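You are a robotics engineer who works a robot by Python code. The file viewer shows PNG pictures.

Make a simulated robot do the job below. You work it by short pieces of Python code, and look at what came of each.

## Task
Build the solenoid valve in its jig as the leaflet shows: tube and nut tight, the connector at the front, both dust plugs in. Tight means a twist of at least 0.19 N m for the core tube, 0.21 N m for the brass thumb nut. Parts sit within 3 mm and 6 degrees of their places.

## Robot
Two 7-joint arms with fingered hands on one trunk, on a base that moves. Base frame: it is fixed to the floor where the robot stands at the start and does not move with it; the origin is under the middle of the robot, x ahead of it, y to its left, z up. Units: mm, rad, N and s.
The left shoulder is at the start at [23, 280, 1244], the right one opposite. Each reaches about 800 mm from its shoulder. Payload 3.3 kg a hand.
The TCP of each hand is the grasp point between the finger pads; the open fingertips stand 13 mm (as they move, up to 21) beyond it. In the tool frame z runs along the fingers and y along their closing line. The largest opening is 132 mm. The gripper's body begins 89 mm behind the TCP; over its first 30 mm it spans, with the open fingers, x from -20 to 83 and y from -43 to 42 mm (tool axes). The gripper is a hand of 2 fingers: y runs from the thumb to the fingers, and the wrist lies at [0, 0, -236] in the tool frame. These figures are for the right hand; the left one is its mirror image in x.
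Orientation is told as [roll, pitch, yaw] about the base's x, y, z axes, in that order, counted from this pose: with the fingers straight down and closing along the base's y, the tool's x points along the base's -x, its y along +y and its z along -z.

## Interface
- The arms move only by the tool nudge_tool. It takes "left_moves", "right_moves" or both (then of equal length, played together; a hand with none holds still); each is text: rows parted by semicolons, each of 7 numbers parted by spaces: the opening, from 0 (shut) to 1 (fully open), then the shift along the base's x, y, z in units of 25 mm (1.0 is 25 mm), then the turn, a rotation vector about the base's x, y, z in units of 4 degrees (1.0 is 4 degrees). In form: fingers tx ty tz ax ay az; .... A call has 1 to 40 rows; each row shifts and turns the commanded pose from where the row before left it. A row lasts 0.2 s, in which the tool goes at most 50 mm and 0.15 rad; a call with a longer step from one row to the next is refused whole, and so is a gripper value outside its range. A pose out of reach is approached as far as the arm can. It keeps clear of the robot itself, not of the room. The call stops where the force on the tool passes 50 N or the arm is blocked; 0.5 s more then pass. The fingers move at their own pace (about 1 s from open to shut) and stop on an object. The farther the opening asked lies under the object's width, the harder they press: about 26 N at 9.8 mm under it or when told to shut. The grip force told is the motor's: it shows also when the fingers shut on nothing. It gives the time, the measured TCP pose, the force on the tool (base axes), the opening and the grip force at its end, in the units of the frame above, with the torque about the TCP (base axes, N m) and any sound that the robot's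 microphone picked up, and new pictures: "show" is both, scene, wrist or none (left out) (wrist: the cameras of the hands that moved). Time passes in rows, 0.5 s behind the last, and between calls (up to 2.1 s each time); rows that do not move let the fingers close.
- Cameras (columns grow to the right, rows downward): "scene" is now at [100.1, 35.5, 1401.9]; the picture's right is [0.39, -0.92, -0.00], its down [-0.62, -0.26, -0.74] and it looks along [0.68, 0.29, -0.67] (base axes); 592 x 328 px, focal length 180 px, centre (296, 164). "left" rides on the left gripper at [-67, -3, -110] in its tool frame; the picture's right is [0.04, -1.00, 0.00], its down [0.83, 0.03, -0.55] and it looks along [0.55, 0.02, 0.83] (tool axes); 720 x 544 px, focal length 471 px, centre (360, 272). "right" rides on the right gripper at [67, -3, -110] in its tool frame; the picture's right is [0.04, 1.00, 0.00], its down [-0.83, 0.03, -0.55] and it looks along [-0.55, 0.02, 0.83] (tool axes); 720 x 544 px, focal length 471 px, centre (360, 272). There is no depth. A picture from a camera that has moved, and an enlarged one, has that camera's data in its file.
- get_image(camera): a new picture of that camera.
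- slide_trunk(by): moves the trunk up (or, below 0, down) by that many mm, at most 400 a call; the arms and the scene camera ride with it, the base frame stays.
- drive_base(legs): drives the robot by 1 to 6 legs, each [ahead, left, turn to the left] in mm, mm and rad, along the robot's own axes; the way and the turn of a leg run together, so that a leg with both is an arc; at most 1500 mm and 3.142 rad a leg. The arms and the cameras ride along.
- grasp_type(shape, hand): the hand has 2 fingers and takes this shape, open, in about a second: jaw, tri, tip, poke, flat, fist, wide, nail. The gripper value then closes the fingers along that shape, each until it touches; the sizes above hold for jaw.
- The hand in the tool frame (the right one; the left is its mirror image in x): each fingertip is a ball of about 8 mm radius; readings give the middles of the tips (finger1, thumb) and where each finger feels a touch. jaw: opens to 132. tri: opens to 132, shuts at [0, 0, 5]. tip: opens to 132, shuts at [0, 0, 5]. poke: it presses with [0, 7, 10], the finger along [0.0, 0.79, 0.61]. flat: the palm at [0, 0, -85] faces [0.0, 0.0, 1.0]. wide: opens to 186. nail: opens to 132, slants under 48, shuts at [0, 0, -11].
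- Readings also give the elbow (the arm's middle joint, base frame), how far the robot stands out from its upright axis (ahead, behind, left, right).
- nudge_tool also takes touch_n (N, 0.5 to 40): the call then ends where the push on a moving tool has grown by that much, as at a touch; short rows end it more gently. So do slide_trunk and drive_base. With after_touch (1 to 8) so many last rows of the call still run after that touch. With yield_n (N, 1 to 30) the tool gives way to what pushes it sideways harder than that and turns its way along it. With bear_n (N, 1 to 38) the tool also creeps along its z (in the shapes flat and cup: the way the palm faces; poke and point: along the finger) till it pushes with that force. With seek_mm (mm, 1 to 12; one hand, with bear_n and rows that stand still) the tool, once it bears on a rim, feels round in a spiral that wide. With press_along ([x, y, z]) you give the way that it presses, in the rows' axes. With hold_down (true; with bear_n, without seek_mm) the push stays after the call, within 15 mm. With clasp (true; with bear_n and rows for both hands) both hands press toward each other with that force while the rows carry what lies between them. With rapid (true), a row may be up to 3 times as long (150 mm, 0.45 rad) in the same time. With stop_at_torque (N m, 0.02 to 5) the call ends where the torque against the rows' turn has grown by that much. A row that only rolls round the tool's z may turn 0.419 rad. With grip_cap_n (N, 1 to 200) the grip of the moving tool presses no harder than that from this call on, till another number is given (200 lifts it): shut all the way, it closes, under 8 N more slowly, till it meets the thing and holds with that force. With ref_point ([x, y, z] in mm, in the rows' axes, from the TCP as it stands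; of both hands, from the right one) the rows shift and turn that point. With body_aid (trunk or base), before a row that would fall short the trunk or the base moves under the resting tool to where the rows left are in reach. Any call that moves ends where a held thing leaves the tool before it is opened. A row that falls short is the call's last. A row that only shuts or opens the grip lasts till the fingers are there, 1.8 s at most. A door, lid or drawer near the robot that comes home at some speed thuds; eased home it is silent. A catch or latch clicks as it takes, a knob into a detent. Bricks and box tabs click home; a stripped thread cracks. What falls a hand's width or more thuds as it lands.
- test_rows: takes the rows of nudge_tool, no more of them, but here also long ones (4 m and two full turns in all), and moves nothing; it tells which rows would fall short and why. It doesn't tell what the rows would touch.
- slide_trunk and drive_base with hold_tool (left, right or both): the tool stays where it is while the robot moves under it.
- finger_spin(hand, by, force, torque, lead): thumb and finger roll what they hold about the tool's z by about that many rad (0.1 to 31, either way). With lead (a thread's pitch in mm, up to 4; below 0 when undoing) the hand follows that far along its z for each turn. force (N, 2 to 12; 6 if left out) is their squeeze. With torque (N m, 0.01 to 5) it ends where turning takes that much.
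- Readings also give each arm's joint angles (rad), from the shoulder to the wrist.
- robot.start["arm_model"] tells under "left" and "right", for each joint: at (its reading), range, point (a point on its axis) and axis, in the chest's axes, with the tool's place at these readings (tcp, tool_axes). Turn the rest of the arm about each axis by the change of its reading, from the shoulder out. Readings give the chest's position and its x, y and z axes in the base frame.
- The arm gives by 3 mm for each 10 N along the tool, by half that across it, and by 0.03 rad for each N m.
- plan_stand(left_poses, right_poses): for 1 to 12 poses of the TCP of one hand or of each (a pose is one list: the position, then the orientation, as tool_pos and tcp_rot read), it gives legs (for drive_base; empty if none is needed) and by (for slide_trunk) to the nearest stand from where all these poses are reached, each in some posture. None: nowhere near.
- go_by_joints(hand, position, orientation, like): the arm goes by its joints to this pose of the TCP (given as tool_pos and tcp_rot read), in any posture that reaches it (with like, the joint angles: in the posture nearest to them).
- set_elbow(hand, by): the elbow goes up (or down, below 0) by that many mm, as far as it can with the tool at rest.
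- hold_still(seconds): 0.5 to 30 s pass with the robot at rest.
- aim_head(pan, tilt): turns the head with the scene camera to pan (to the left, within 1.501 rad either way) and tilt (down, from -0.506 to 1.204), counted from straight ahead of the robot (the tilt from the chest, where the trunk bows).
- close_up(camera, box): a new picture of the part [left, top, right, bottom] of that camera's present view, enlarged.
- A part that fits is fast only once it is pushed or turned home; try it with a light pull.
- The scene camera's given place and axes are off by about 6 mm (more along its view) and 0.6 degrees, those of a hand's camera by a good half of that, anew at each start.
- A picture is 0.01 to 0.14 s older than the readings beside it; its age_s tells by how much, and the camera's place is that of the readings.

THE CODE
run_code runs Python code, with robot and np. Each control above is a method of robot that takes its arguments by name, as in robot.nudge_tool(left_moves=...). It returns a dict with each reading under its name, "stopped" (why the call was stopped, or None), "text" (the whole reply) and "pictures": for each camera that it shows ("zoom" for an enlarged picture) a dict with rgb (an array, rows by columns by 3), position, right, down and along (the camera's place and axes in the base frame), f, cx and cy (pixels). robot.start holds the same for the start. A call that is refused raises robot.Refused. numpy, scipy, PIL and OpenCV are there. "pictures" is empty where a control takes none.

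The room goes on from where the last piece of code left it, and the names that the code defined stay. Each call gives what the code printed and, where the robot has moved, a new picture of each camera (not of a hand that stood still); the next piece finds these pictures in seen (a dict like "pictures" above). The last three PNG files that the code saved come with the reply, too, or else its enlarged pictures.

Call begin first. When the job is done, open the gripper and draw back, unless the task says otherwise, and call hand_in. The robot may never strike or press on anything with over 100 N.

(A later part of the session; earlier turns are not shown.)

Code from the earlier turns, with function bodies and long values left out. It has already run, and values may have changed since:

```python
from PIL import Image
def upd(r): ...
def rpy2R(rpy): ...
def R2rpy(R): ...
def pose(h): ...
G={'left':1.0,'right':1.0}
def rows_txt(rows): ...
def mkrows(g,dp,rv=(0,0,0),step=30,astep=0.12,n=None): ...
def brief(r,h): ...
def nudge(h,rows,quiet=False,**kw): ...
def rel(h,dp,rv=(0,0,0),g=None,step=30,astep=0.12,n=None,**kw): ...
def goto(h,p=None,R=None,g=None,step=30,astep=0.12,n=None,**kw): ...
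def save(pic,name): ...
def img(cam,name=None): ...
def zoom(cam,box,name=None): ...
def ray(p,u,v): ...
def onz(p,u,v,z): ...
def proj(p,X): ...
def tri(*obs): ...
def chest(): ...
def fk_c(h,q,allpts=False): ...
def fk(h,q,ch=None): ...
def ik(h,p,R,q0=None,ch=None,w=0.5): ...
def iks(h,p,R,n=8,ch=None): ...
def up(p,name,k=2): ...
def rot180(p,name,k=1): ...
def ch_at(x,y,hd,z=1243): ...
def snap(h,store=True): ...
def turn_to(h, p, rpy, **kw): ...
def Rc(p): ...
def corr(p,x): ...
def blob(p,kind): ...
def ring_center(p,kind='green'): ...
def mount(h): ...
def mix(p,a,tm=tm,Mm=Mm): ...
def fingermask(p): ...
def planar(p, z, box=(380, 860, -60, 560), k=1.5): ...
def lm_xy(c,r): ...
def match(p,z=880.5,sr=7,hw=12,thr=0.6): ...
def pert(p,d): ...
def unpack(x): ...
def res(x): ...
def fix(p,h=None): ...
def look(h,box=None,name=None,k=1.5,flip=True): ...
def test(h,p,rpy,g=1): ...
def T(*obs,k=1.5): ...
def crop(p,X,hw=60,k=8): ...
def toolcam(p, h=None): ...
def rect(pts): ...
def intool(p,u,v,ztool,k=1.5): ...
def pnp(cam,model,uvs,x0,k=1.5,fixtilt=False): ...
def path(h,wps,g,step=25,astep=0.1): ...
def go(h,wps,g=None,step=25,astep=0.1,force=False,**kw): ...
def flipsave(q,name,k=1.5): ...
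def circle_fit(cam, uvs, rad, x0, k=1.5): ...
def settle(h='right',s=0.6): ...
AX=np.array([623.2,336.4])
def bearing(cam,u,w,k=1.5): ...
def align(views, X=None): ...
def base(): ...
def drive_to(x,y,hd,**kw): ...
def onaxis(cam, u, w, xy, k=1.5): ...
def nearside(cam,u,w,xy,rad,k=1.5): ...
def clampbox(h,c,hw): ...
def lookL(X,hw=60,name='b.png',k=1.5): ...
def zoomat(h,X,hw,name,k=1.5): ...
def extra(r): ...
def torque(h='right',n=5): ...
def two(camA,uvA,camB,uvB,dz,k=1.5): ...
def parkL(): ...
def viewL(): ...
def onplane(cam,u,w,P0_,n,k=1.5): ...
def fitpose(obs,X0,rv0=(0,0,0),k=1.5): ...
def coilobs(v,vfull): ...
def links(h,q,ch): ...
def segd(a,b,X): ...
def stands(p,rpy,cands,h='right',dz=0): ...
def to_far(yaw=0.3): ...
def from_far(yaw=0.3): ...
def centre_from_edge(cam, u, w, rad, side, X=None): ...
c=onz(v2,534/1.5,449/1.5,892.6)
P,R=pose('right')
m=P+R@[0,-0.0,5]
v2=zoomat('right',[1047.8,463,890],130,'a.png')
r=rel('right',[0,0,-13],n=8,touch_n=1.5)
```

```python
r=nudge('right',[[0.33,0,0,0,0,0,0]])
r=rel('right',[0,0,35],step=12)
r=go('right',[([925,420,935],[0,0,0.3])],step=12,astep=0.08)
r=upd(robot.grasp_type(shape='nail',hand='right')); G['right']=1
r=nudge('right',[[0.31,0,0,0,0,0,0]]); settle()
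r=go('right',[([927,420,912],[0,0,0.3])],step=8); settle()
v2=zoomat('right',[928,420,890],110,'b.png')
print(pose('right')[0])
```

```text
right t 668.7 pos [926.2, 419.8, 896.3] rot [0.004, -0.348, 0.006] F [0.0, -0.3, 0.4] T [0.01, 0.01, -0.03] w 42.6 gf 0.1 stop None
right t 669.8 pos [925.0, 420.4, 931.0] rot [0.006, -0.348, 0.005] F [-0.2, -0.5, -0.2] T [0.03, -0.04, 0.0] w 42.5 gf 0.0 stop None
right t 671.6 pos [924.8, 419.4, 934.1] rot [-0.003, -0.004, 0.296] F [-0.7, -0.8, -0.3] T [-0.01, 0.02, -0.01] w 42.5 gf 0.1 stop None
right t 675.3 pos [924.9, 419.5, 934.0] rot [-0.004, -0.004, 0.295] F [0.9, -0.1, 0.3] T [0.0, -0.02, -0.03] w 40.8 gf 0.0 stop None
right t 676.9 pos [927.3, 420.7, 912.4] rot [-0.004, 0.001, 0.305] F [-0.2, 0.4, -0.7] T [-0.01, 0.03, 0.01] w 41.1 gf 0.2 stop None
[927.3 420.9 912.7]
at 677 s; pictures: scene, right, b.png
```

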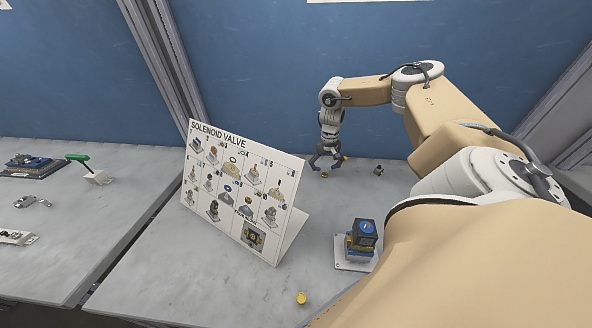

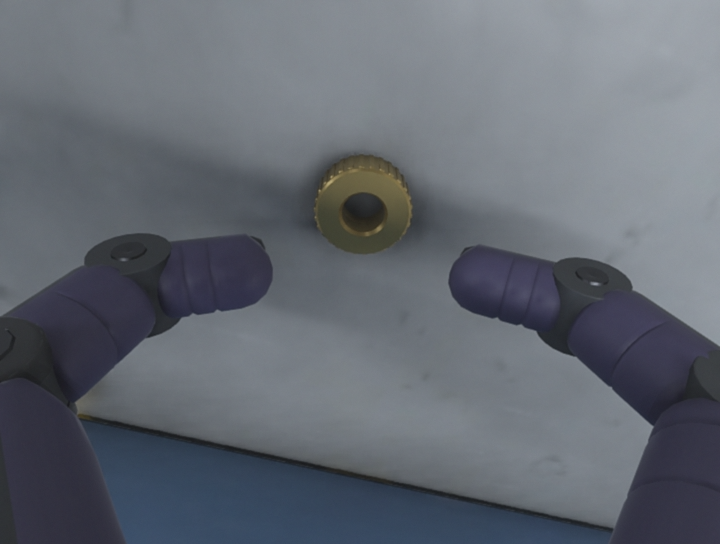

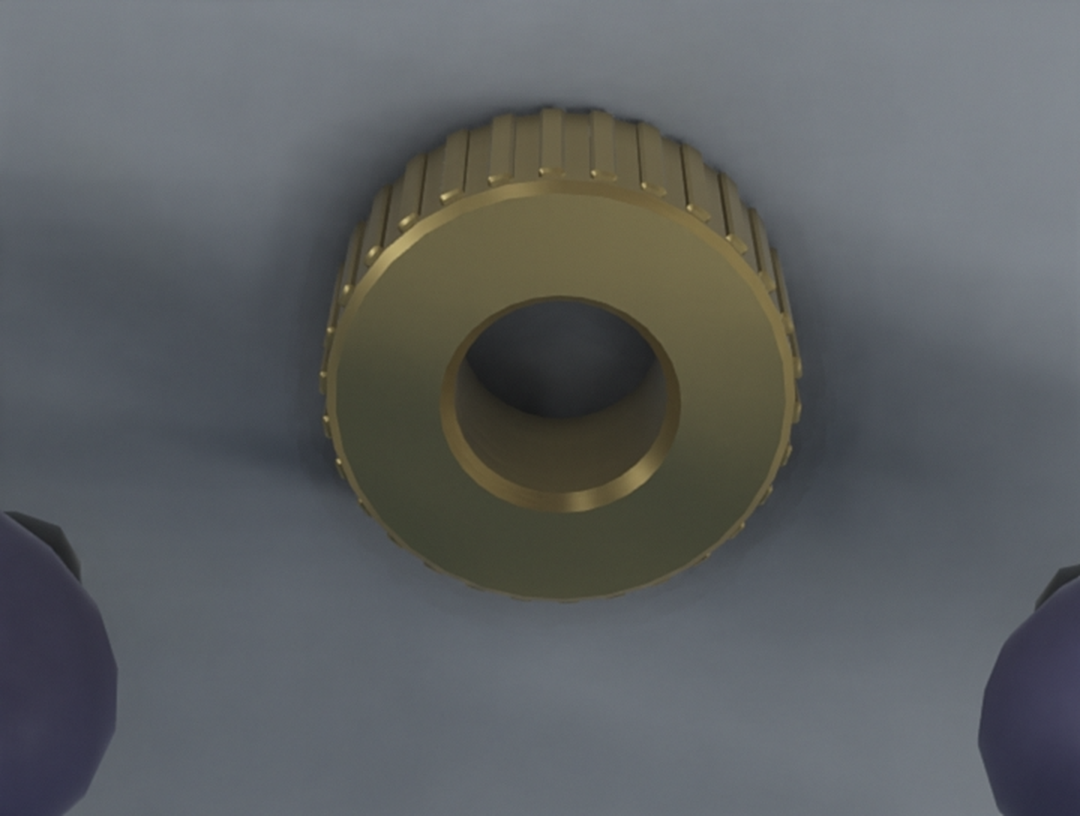

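```python
def nutc(v,pts,z=892.6):
    P_=[onz(v,u/1.5,w/1.5,z) for u,w in pts]; return np.mean(P_,0),np.linalg.norm(P_[0]-P_[1])
c,d=nutc(v2,[(441,400),(681,406),(561,295),(561,512)]); print(c,d)
r=go('right',[([c[0],c[1],881],[0,0,0.3])],step=6,touch_n=3); settle()
v2=zoomat('right',[c[0],c[1],890],130,'b.png')
P,R=pose('right'); print(P, proj(v2,P+R@[0,-0.3,-(892.6-P[2])])*1.5)
```

```text
[926.029 420.44  892.6  ] 14.55536665258014
right t 679.2 pos [926.1, 420.7, 879.8] rot [0.001, 0.001, 0.298] F [0.5, 0.4, 0.3] T [0.04, 0.01, -0.02] w 41.1 gf 0.1 stop None
[926.1 420.6 879.6] [538.293 436.958]
at 680 s; pictures: scene, right, b.png
```

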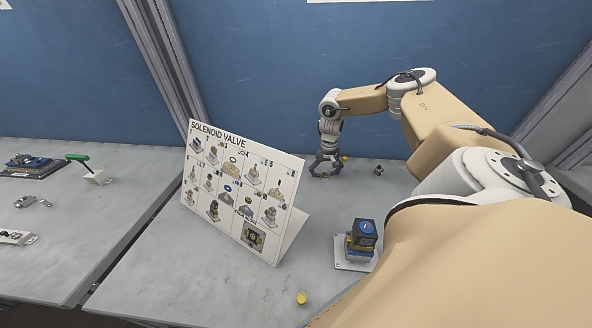

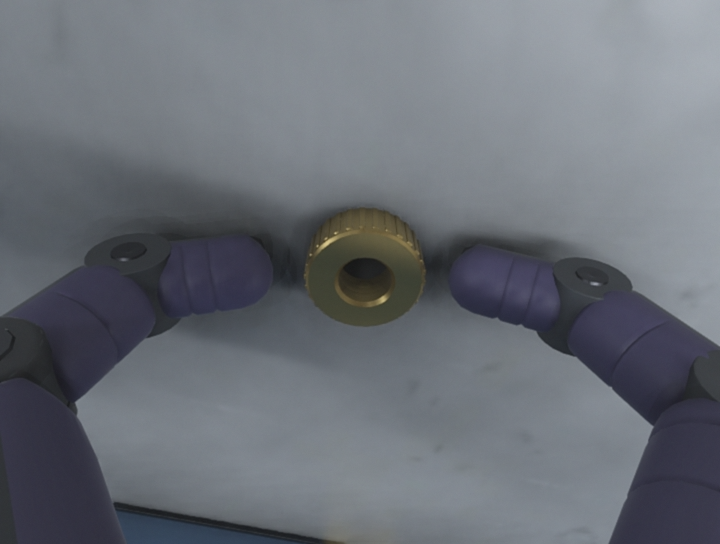

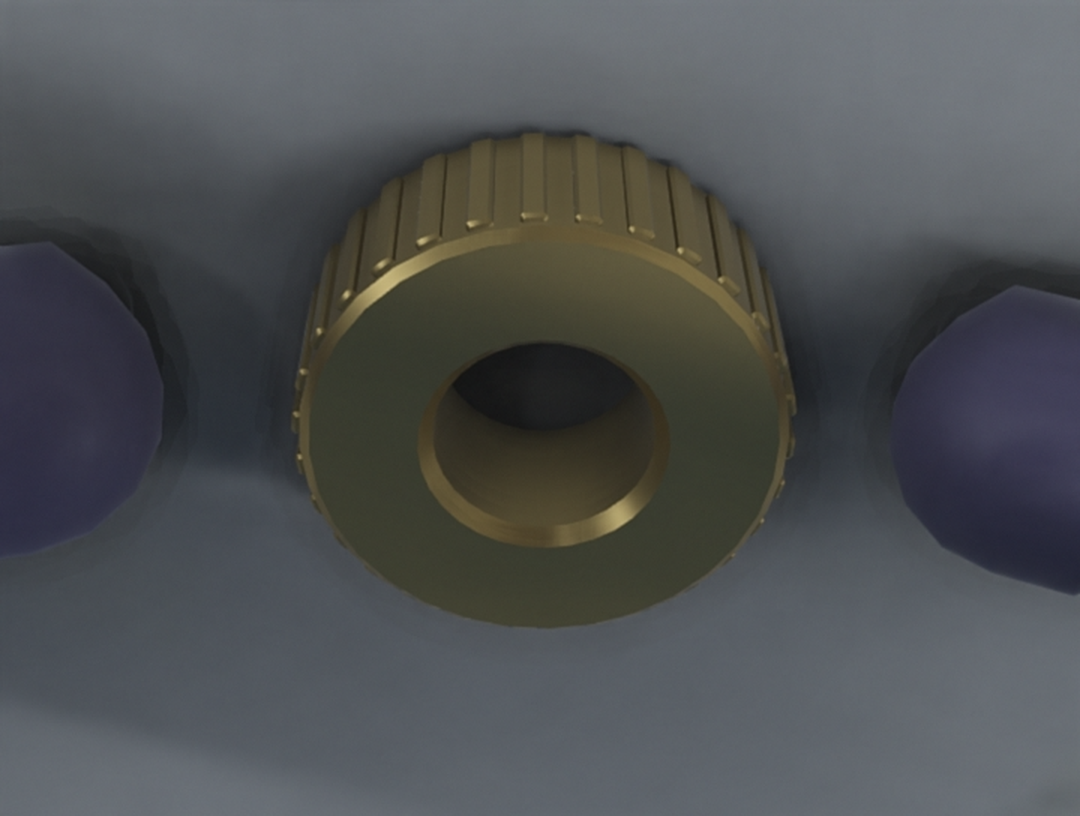

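```python
r=rel('right',[0,0.4,-2.0],n=2,touch_n=3); settle()
r=nudge('right',[[0,0,0,0,0,0,0]],grip_cap_n=10); 
r=nudge('right',[[0,0,0,0,0,0,0]]*4)
v2=zoomat('right',[c[0],c[1],890],130,'a.png')
r=rel('right',[0,0,24],n=4); settle()
P,R=pose('right')
v3=zoomat('right',P+[0,0,10],130,'b.png')
```

```text
right t 680.7 pos [926.2, 420.2, 877.9] rot [0.001, 0.001, 0.298] F [1.4, -0.9, 0.1] T [-0.03, -0.04, -0.02] w 41.1 gf 0.0 stop None
right t 682.8 pos [926.1, 420.2, 877.9] rot [0.001, 0.001, 0.298] F [0.4, 0.1, 0.1] T [0.01, 0.05, -0.01] w 23.3 gf 9.8 stop None
right t 683.7 pos [926.1, 420.2, 877.9] rot [0.001, 0.001, 0.298] F [0.2, 0.3, -0.2] T [0.03, 0.01, -0.03] w 22.7 gf 10.3 stop None
right t 685.0 pos [926.5, 420.9, 902.5] rot [0.003, 0.001, 0.298] F [0.1, 1.2, 0.3] T [-0.03, 0.02, -0.01] w 22.7 gf 9.6 stop None
at 686 s; pictures: scene, right, a.png, b.png
```

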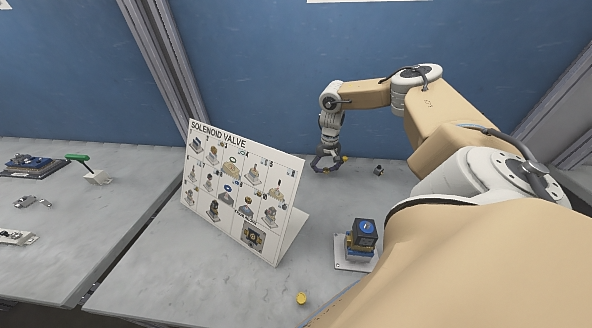

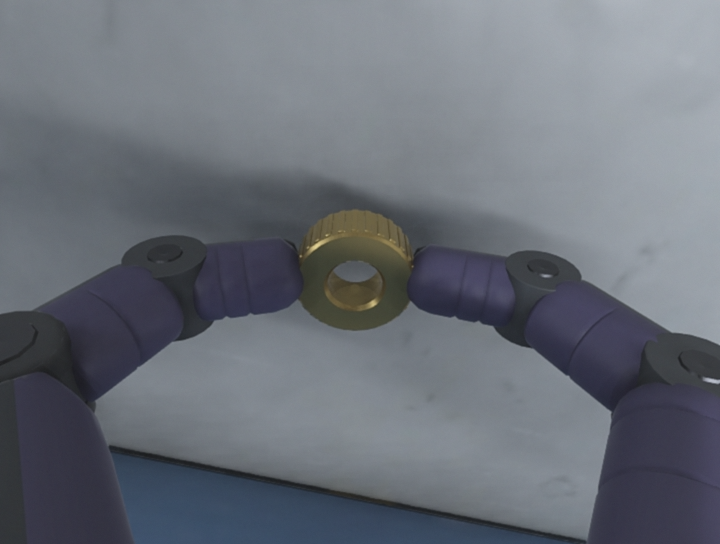

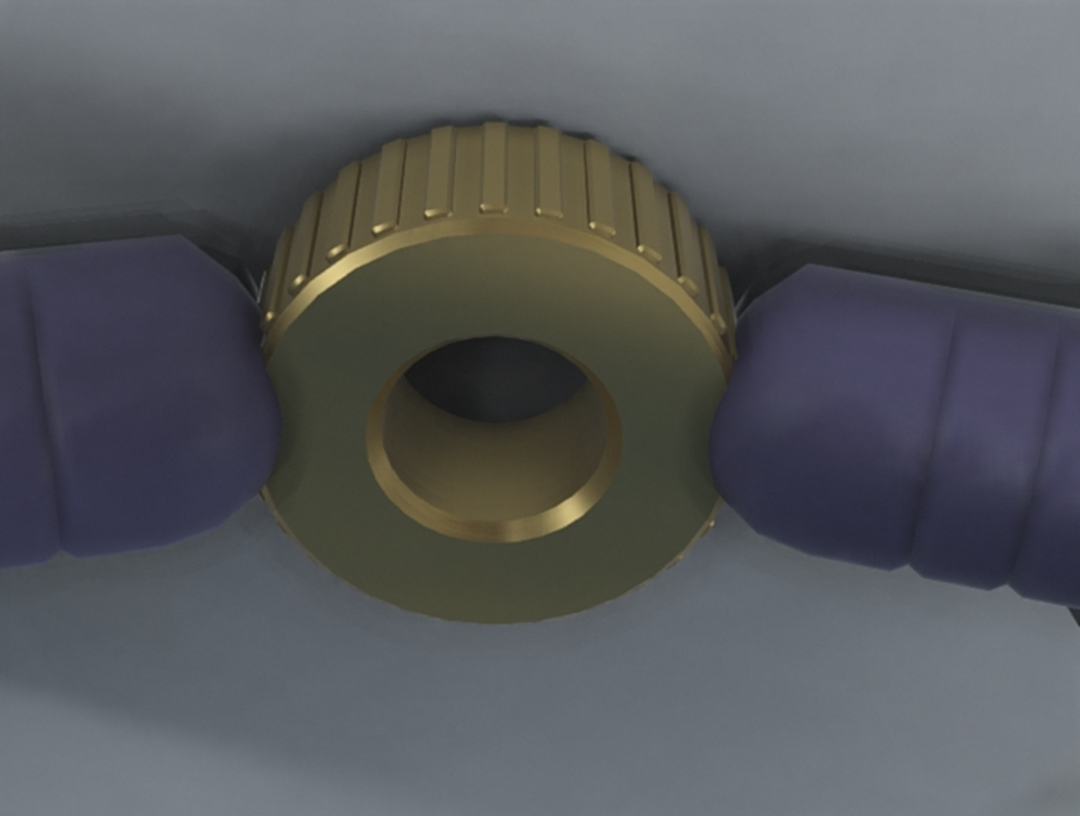

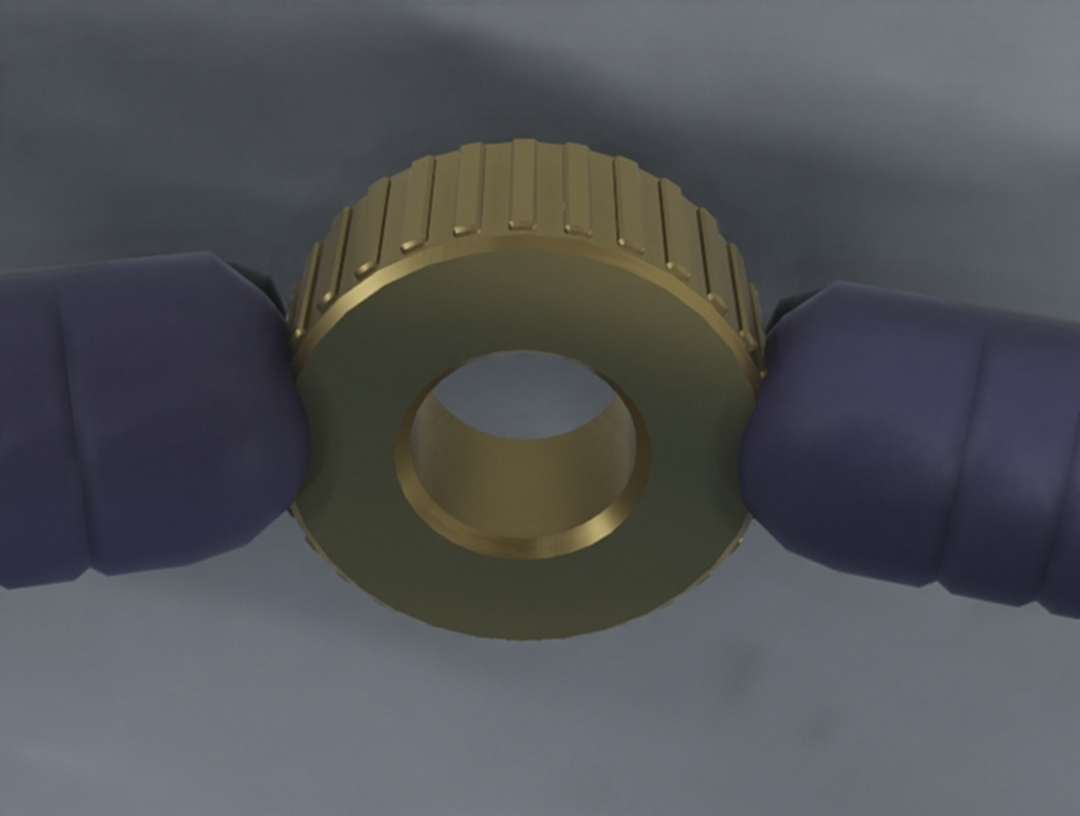

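```python
pts=[(395,452),(651,458),(523,349),(523,558)]
NT=np.mean([intool(v3,u,w,-14.7) for u,w in pts],0); print('nut top in tool',NT)
nutref=v3
r=go('right',[([926,430,935],[0,0,0.3])],step=12)
r=from_far(0.3)
```

```text
nut top in tool [ -0.329  -1.986 -14.7  ]
right t 686.5 pos [925.7, 430.7, 934.7] rot [0.003, 0.001, 0.298] F [-0.3, 0.1, -0.3] T [-0.02, 0.06, 0.02] w 22.7 gf 10.3 stop None
right t 689.2 pos [885.8, 394.5, 999.5] rot [0.003, -0.001, 0.298] F [0.0, 0.9, -0.3] T [0.0, -0.02, 0.02] w 22.7 gf 10.1 stop None
[286.7   442.9     0.596] None
right t 690.6 pos [840.2, 209.5, 1000.1] rot [0.003, 0.0, -0.019] F [-0.6, -0.1, -0.5] T [-0.04, 0.0, 0.02] w 22.5 gf 9.9 stop None
base [204.7, 430.6, 0.598] None L [297.3, 820.0, 1160.0] R [755.1, 200.4, 1000.7] [0.003, -0.002, -0.019]
[201.5   434.8    -0.004] None
right t 694.2 pos [528.9, -71.9, 1000.5] rot [0.002, 0.001, -0.621] F [-0.1, -0.5, 0.3] T [0.0, 0.0, 0.02] w 22.5 gf 10.2 stop None
at 694 s; pictures: scene, right, left
```

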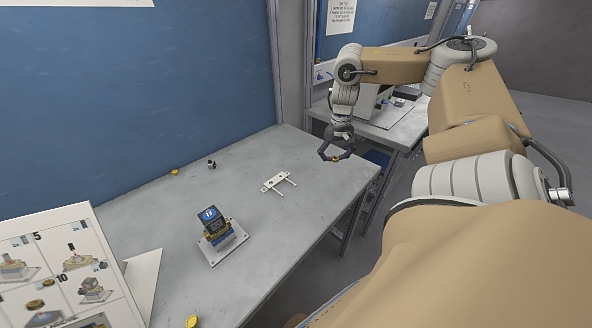

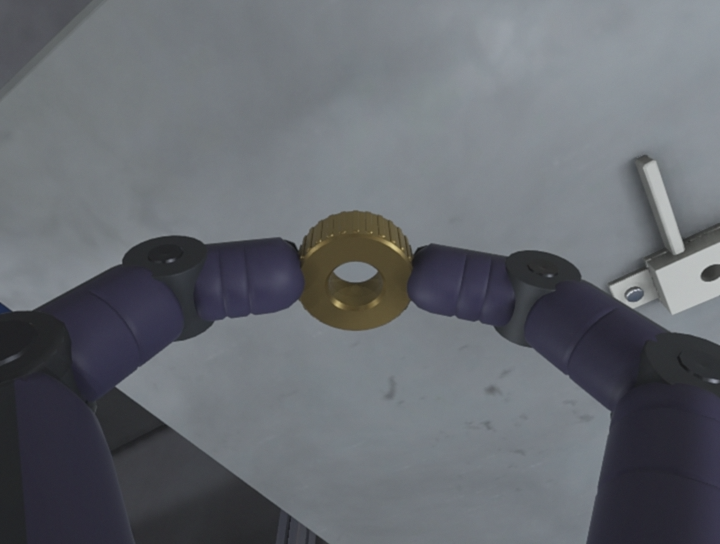

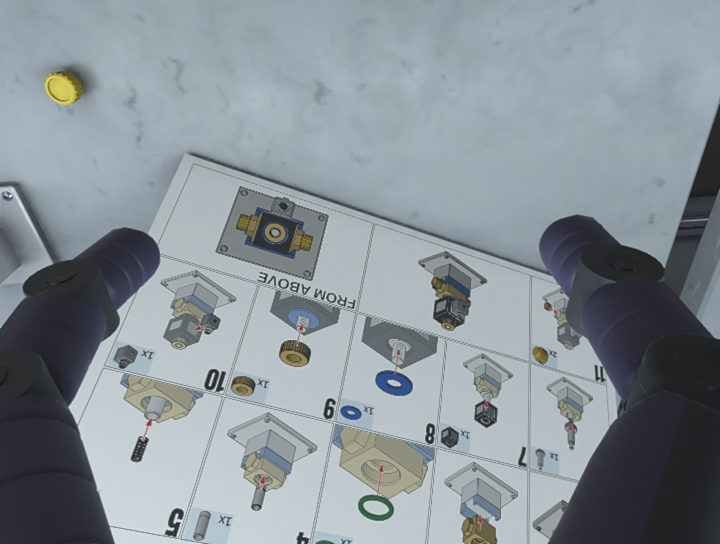

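```python
for box,name in [([100,245,270,385],'a.png'),([195,170,365,300],'b.png'),([400,235,600,385],'c.png')]:
    p=zoom('left',box)
    im=Image.fromarray(p['rgb'][::-1,::-1]); im=im.resize((int(im.width*1.5),int(im.height*1.5)),Image.LANCZOS); im.save(name)
```

```text
at 694 s; pictures: a.png, b.png, c.png
```

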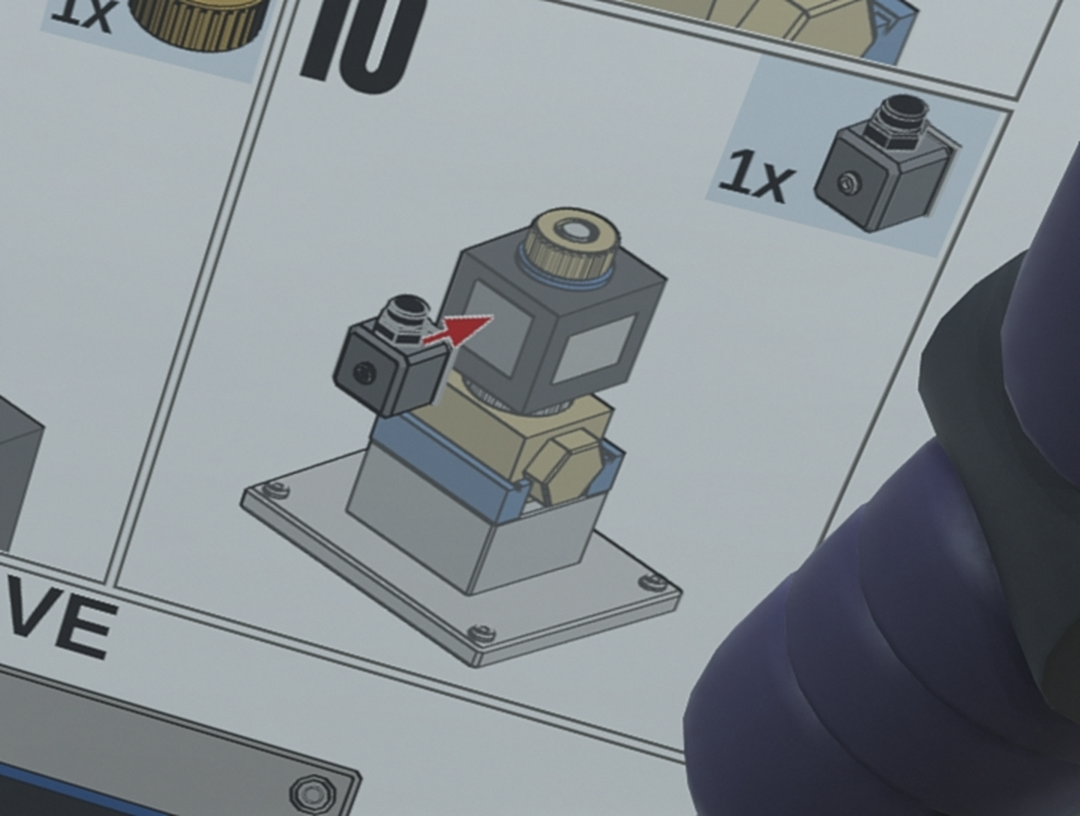

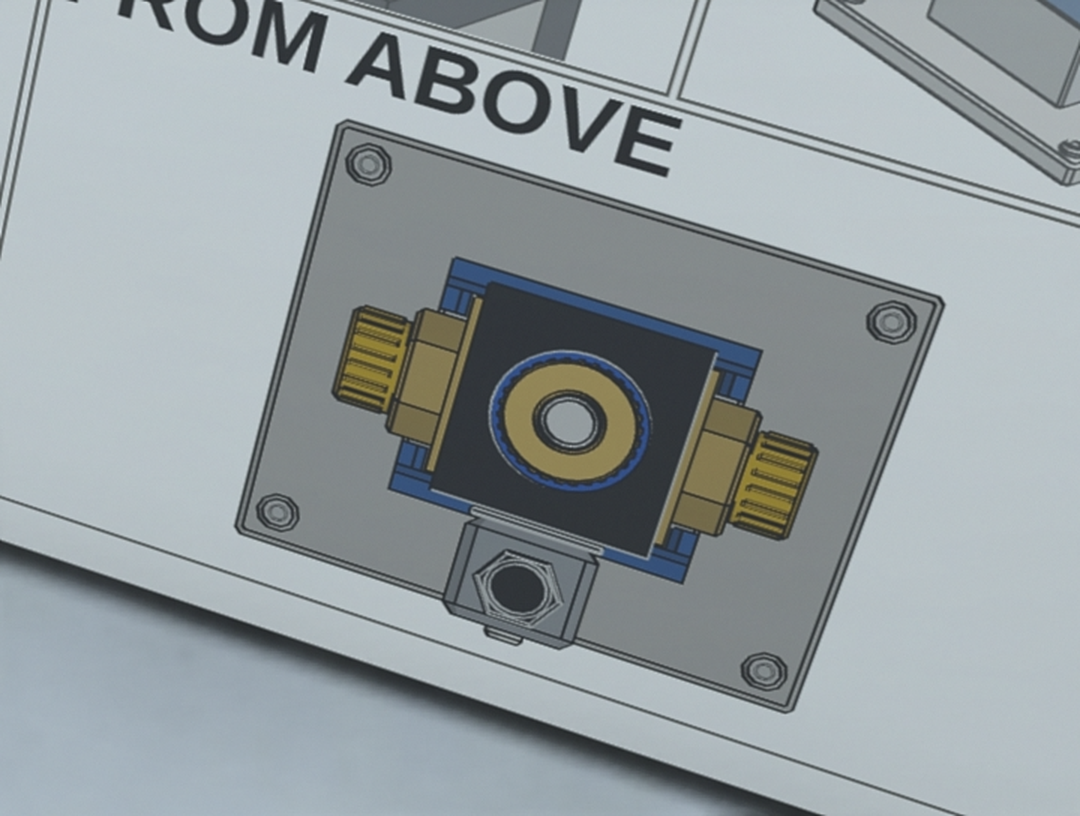

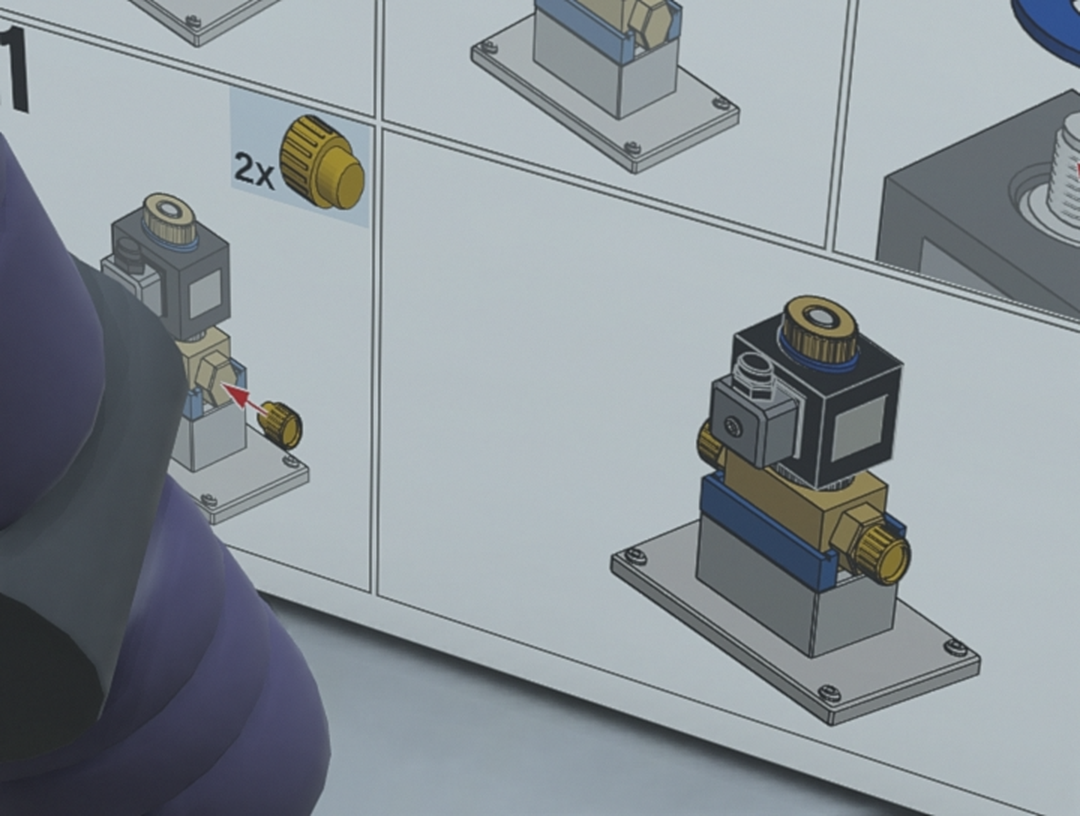

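```python
r=go('right',[([570,60,1020],[0,0,-0.3]),([600,190,1055],[0,0,0]),([AX[0]-0.3,AX[1]+2,1055],[0,0,0])],step=16)
r=viewL()
r=go('right',[([AX[0]-0.3,AX[1]+2,1036],[0,0,0])],step=6,touch_n=2)
settle()
P,R=pose('right'); print(P,P+R@NT)
vr=zoomat('right',P+[0,0,3],130,'a.png')
vl=lookL([AX[0],AX[1],1030],70,'b.png')
```

```text
right t 701.1 pos [622.4, 335.3, 1054.9] rot [0.0, -0.004, -0.001] F [0.8, -0.4, -1.3] T [0.02, -0.01, 0.01] w 22.6 gf 10.1 stop None
left t 704.7 pos [516.6, 438.1, 991.4] rot [0.003, 0.52, 2.395] F [0.5, 0.7, 0.3] T [0.02, -0.02, -0.05] w 104.8 gf 0.0 stop None
right t 706.3 pos [622.6, 339.0, 1036.6] rot [0.0, -0.004, -0.001] F [1.0, 0.1, -0.9] T [-0.02, 0.02, -0.03] w 22.6 gf 10.2 stop None
[ 622.6  339.  1036.6] [ 622.868  337.014 1051.301]
at 707 s; pictures: scene, right, left, a.png, b.png
```

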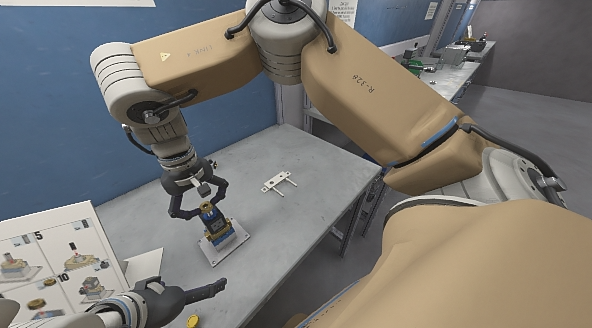

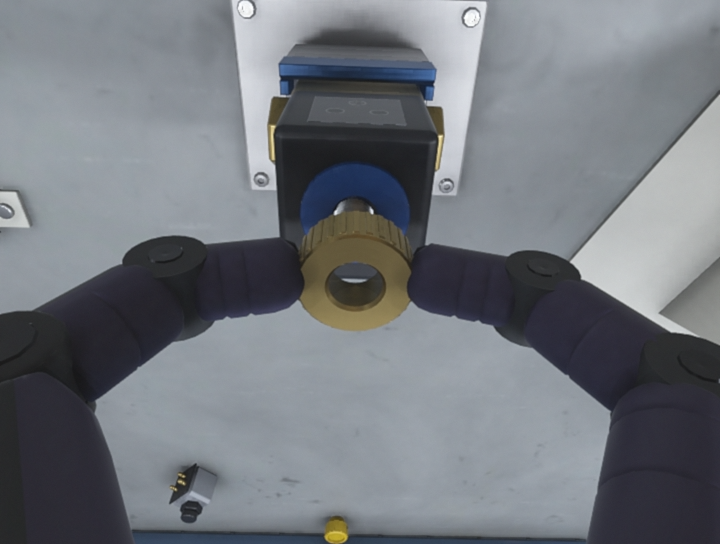

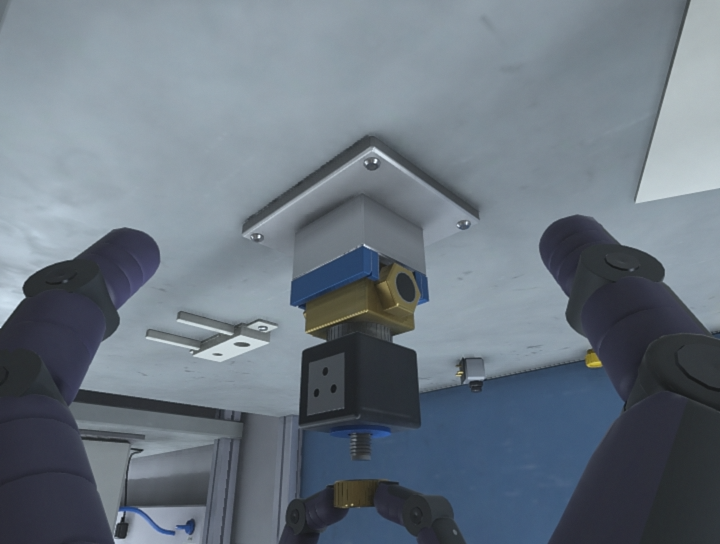

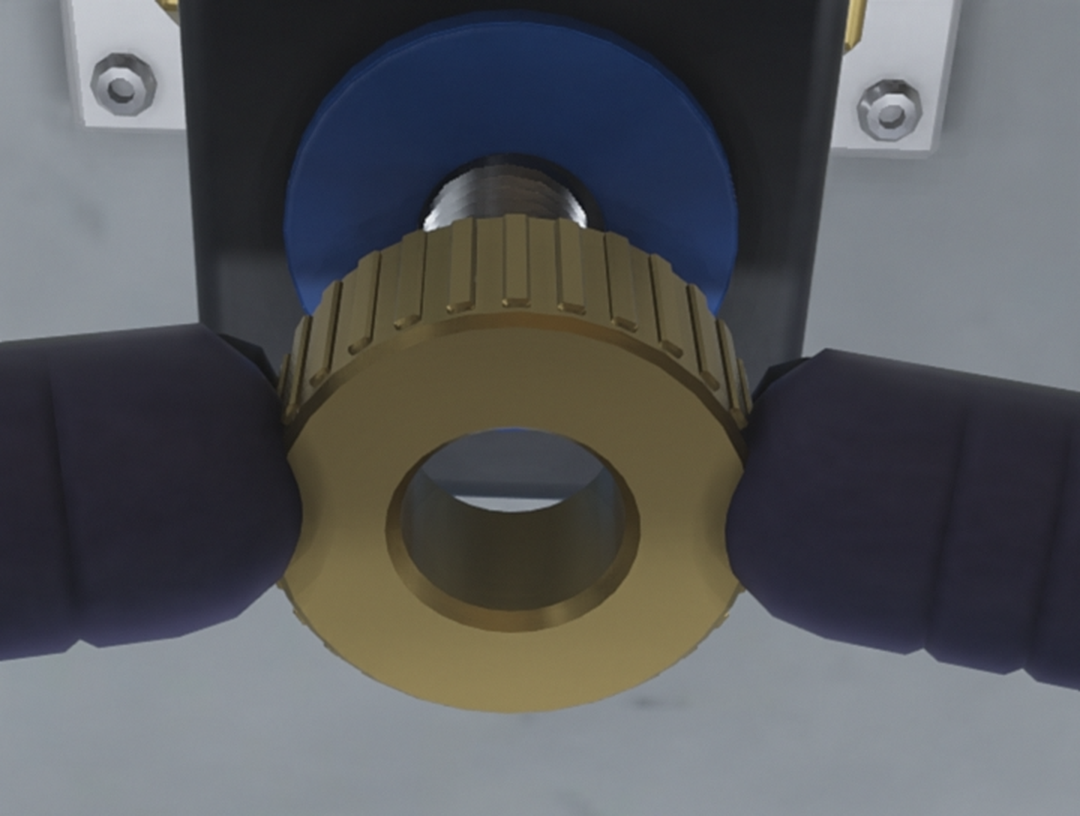

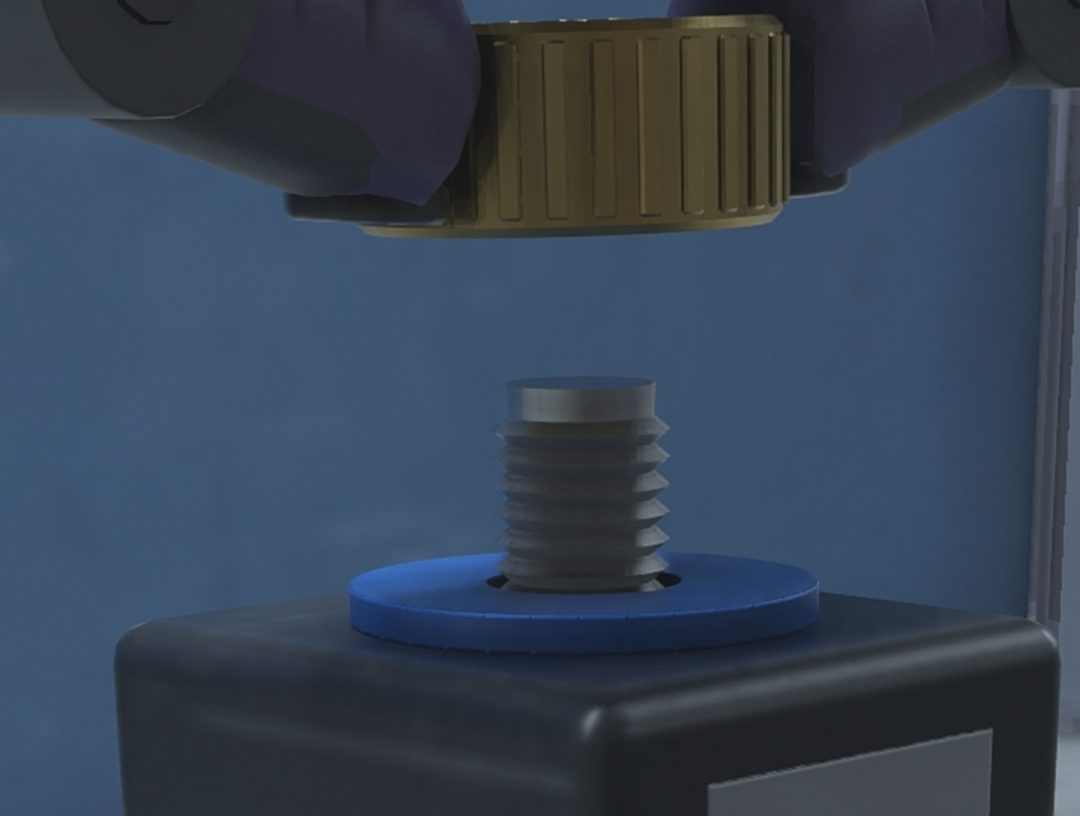

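```python
d=align([(vr,(513,530),(505.5,226)),(vl,(568.5,228),(581,382))]); print(d)
```

```text
lateral offsets [-0.92 -0.66]
[-0.009 -0.923]
at 707 s; pictures: none, as the robot has not moved
```

```python
r=rel('right',[0,-0.92,-7],n=4,touch_n=2); settle()
P,R=pose('right'); print(P,P+R@NT)
vr=zoomat('right',P+[0,0,3],130,'a.png')
vl=lookL([AX[0],AX[1],1030],70,'b.png')
```

```text
right t 708.0 pos [622.8, 338.0, 1029.2] rot [0.0, -0.002, -0.001] F [-0.4, 0.1, 0.2] T [0.0, 0.0, 0.01] w 22.6 gf 9.6 stop None
[ 622.9  337.9 1029.4] [ 623.168  335.914 1044.101]
at 709 s; pictures: scene, right, a.png, b.png
```

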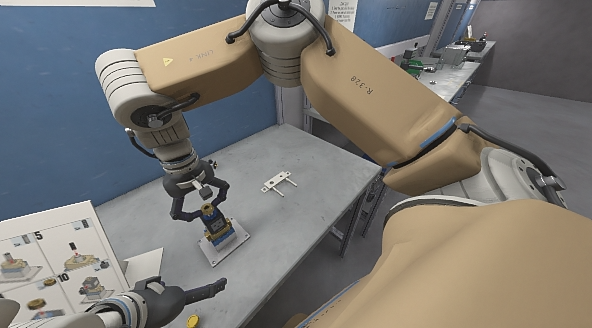

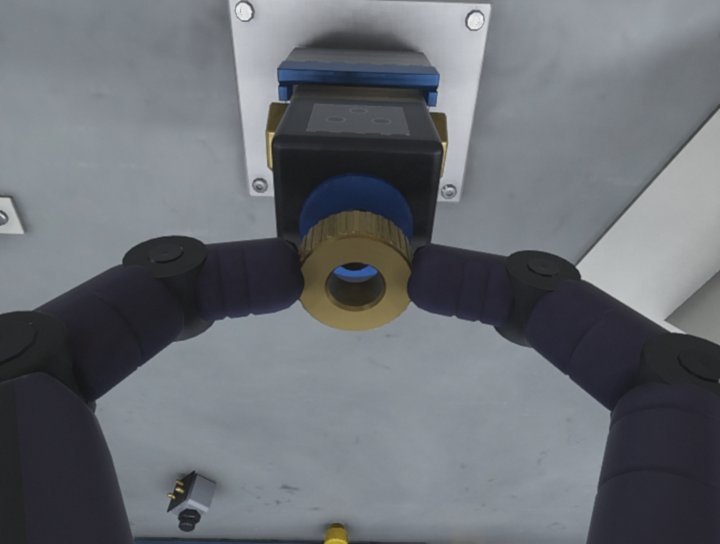

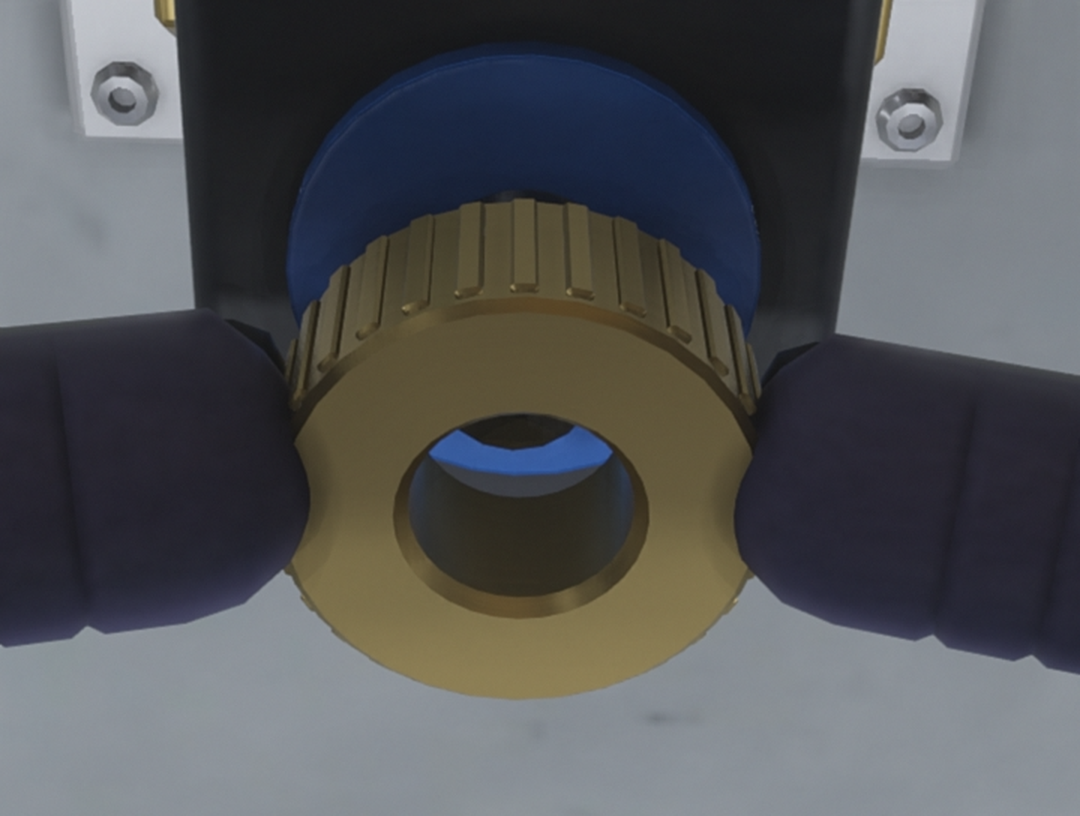

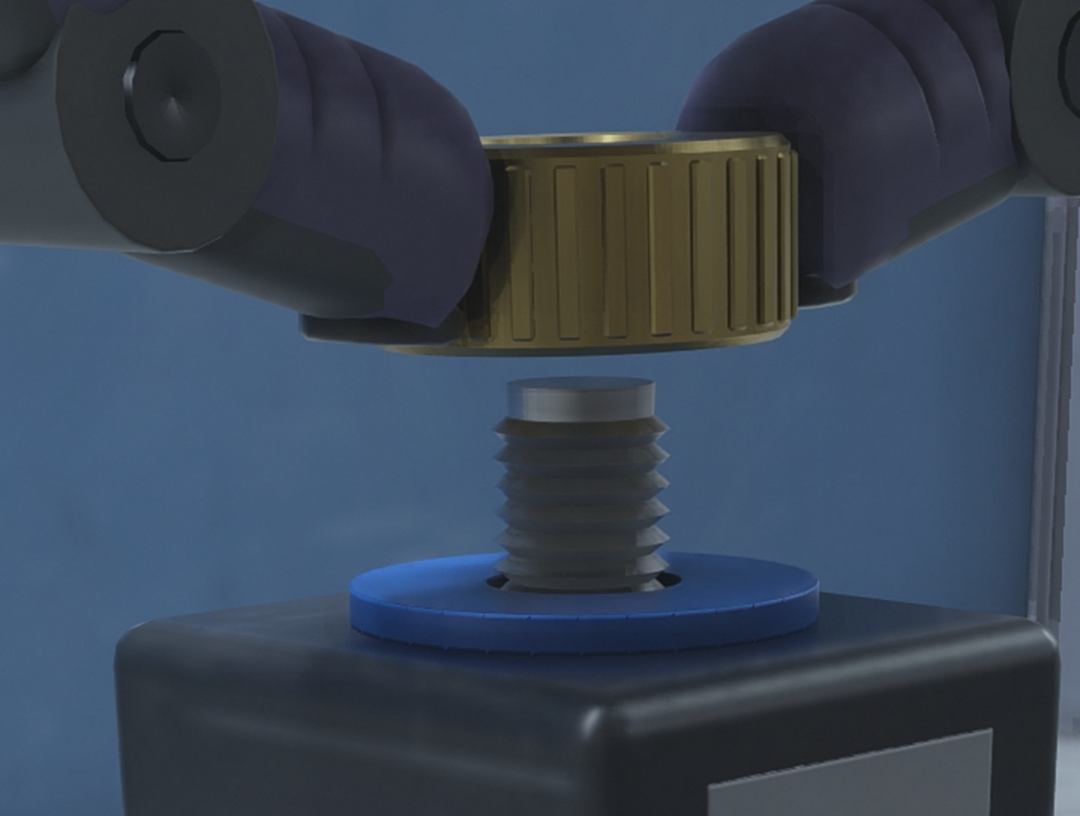

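```python
r=rel('right',[0,0,-9],n=9,touch_n=2.0); settle()
P,R=pose('right'); print(P,P+R@NT)
vr=zoomat('right',P+[0,0,3],130,'a.png')
vl=lookL([AX[0],AX[1],1030],70,'b.png')
print(torque(n=2))
```

```text
right t 710.6 pos [622.9, 336.8, 1020.6] rot [0.002, -0.004, -0.001] F [0.7, -0.8, 0.5] T [-0.01, 0.0, -0.01] w 22.6 gf 9.8 stop None
[ 622.9  336.8 1020.6] [ 623.168  334.785 1035.297]
(array([ 0.015, -0.005, -0.045]), array([-0.04 , -0.46 ,  0.455]))
at 712 s; pictures: scene, right, a.png, b.png
```

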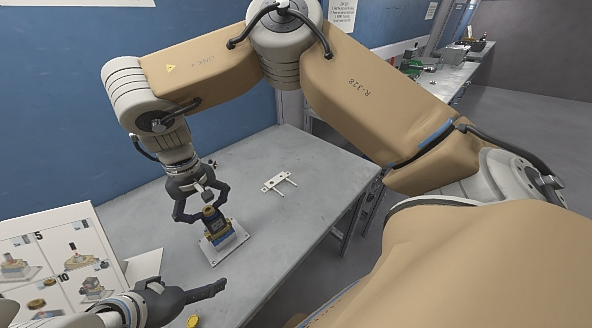

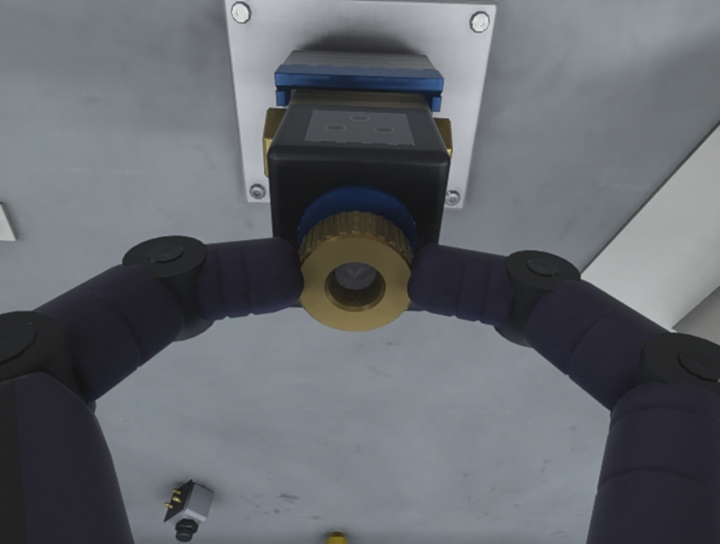

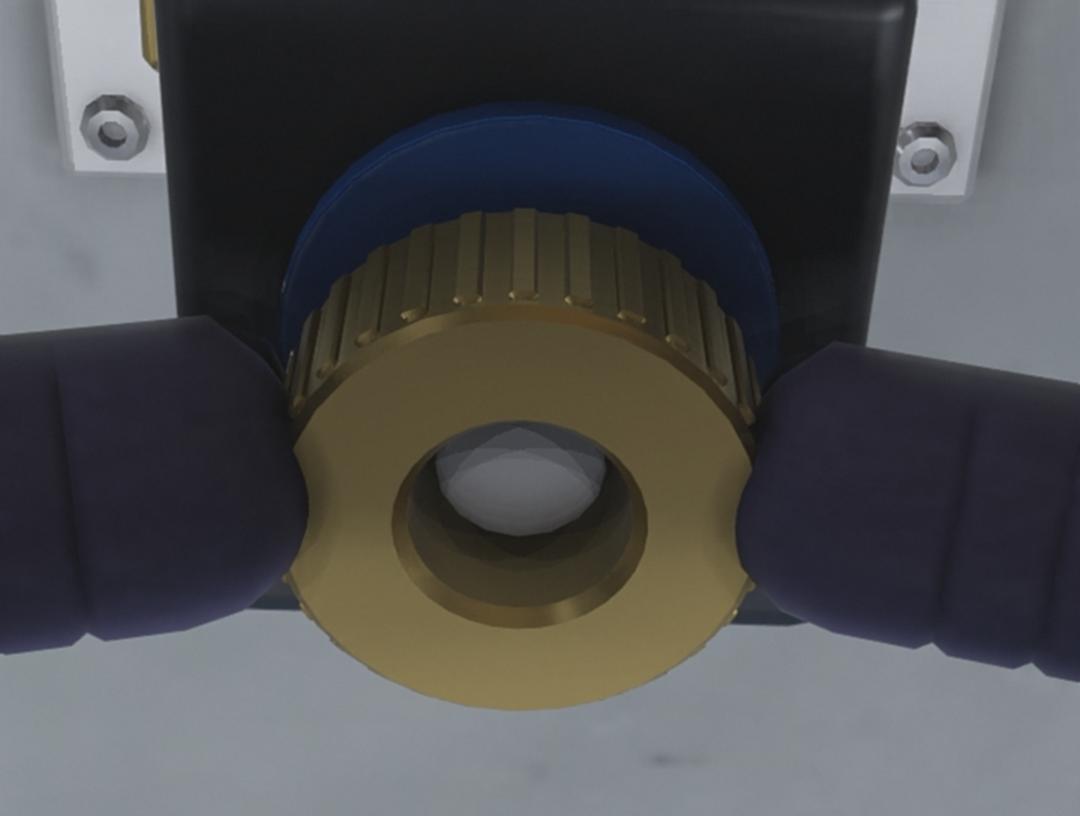

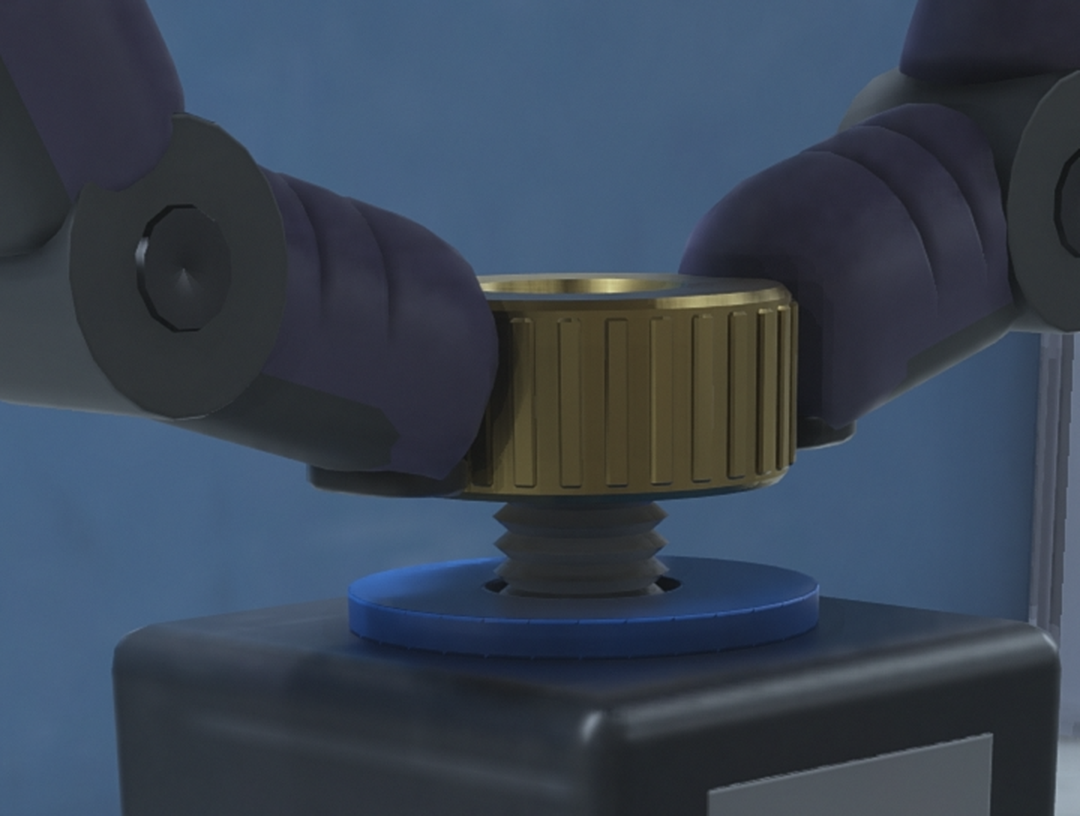

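```python
r=rel('right',[0,0.3,-5],n=7,touch_n=2.0); settle()
P,R=pose('right'); print(P,P+R@NT)
vr=zoomat('right',P+[0,0,3],130,'a.png')
vl=lookL([AX[0],AX[1],1030],70,'b.png')
print(torque(n=2))
```

```text
right t 713.1 pos [623.0, 336.8, 1020.2] rot [0.002, -0.004, -0.001] F [0.5, -0.4, 2.1] T [0.03, -0.04, -0.02] w 22.4 gf 9.6 stop stopped in row 2 (right hand): the force on the tool changed by as much as was asked; the commanded pose now lies on the row's line, as far along as the tool got
[ 623.   336.9 1020.3] [ 623.268  334.885 1034.997]
(array([ 0.02 , -0.005,  0.   ]), array([-0.05 , -0.33 ,  1.225]))
at 715 s; pictures: scene, a.png, b.png
```

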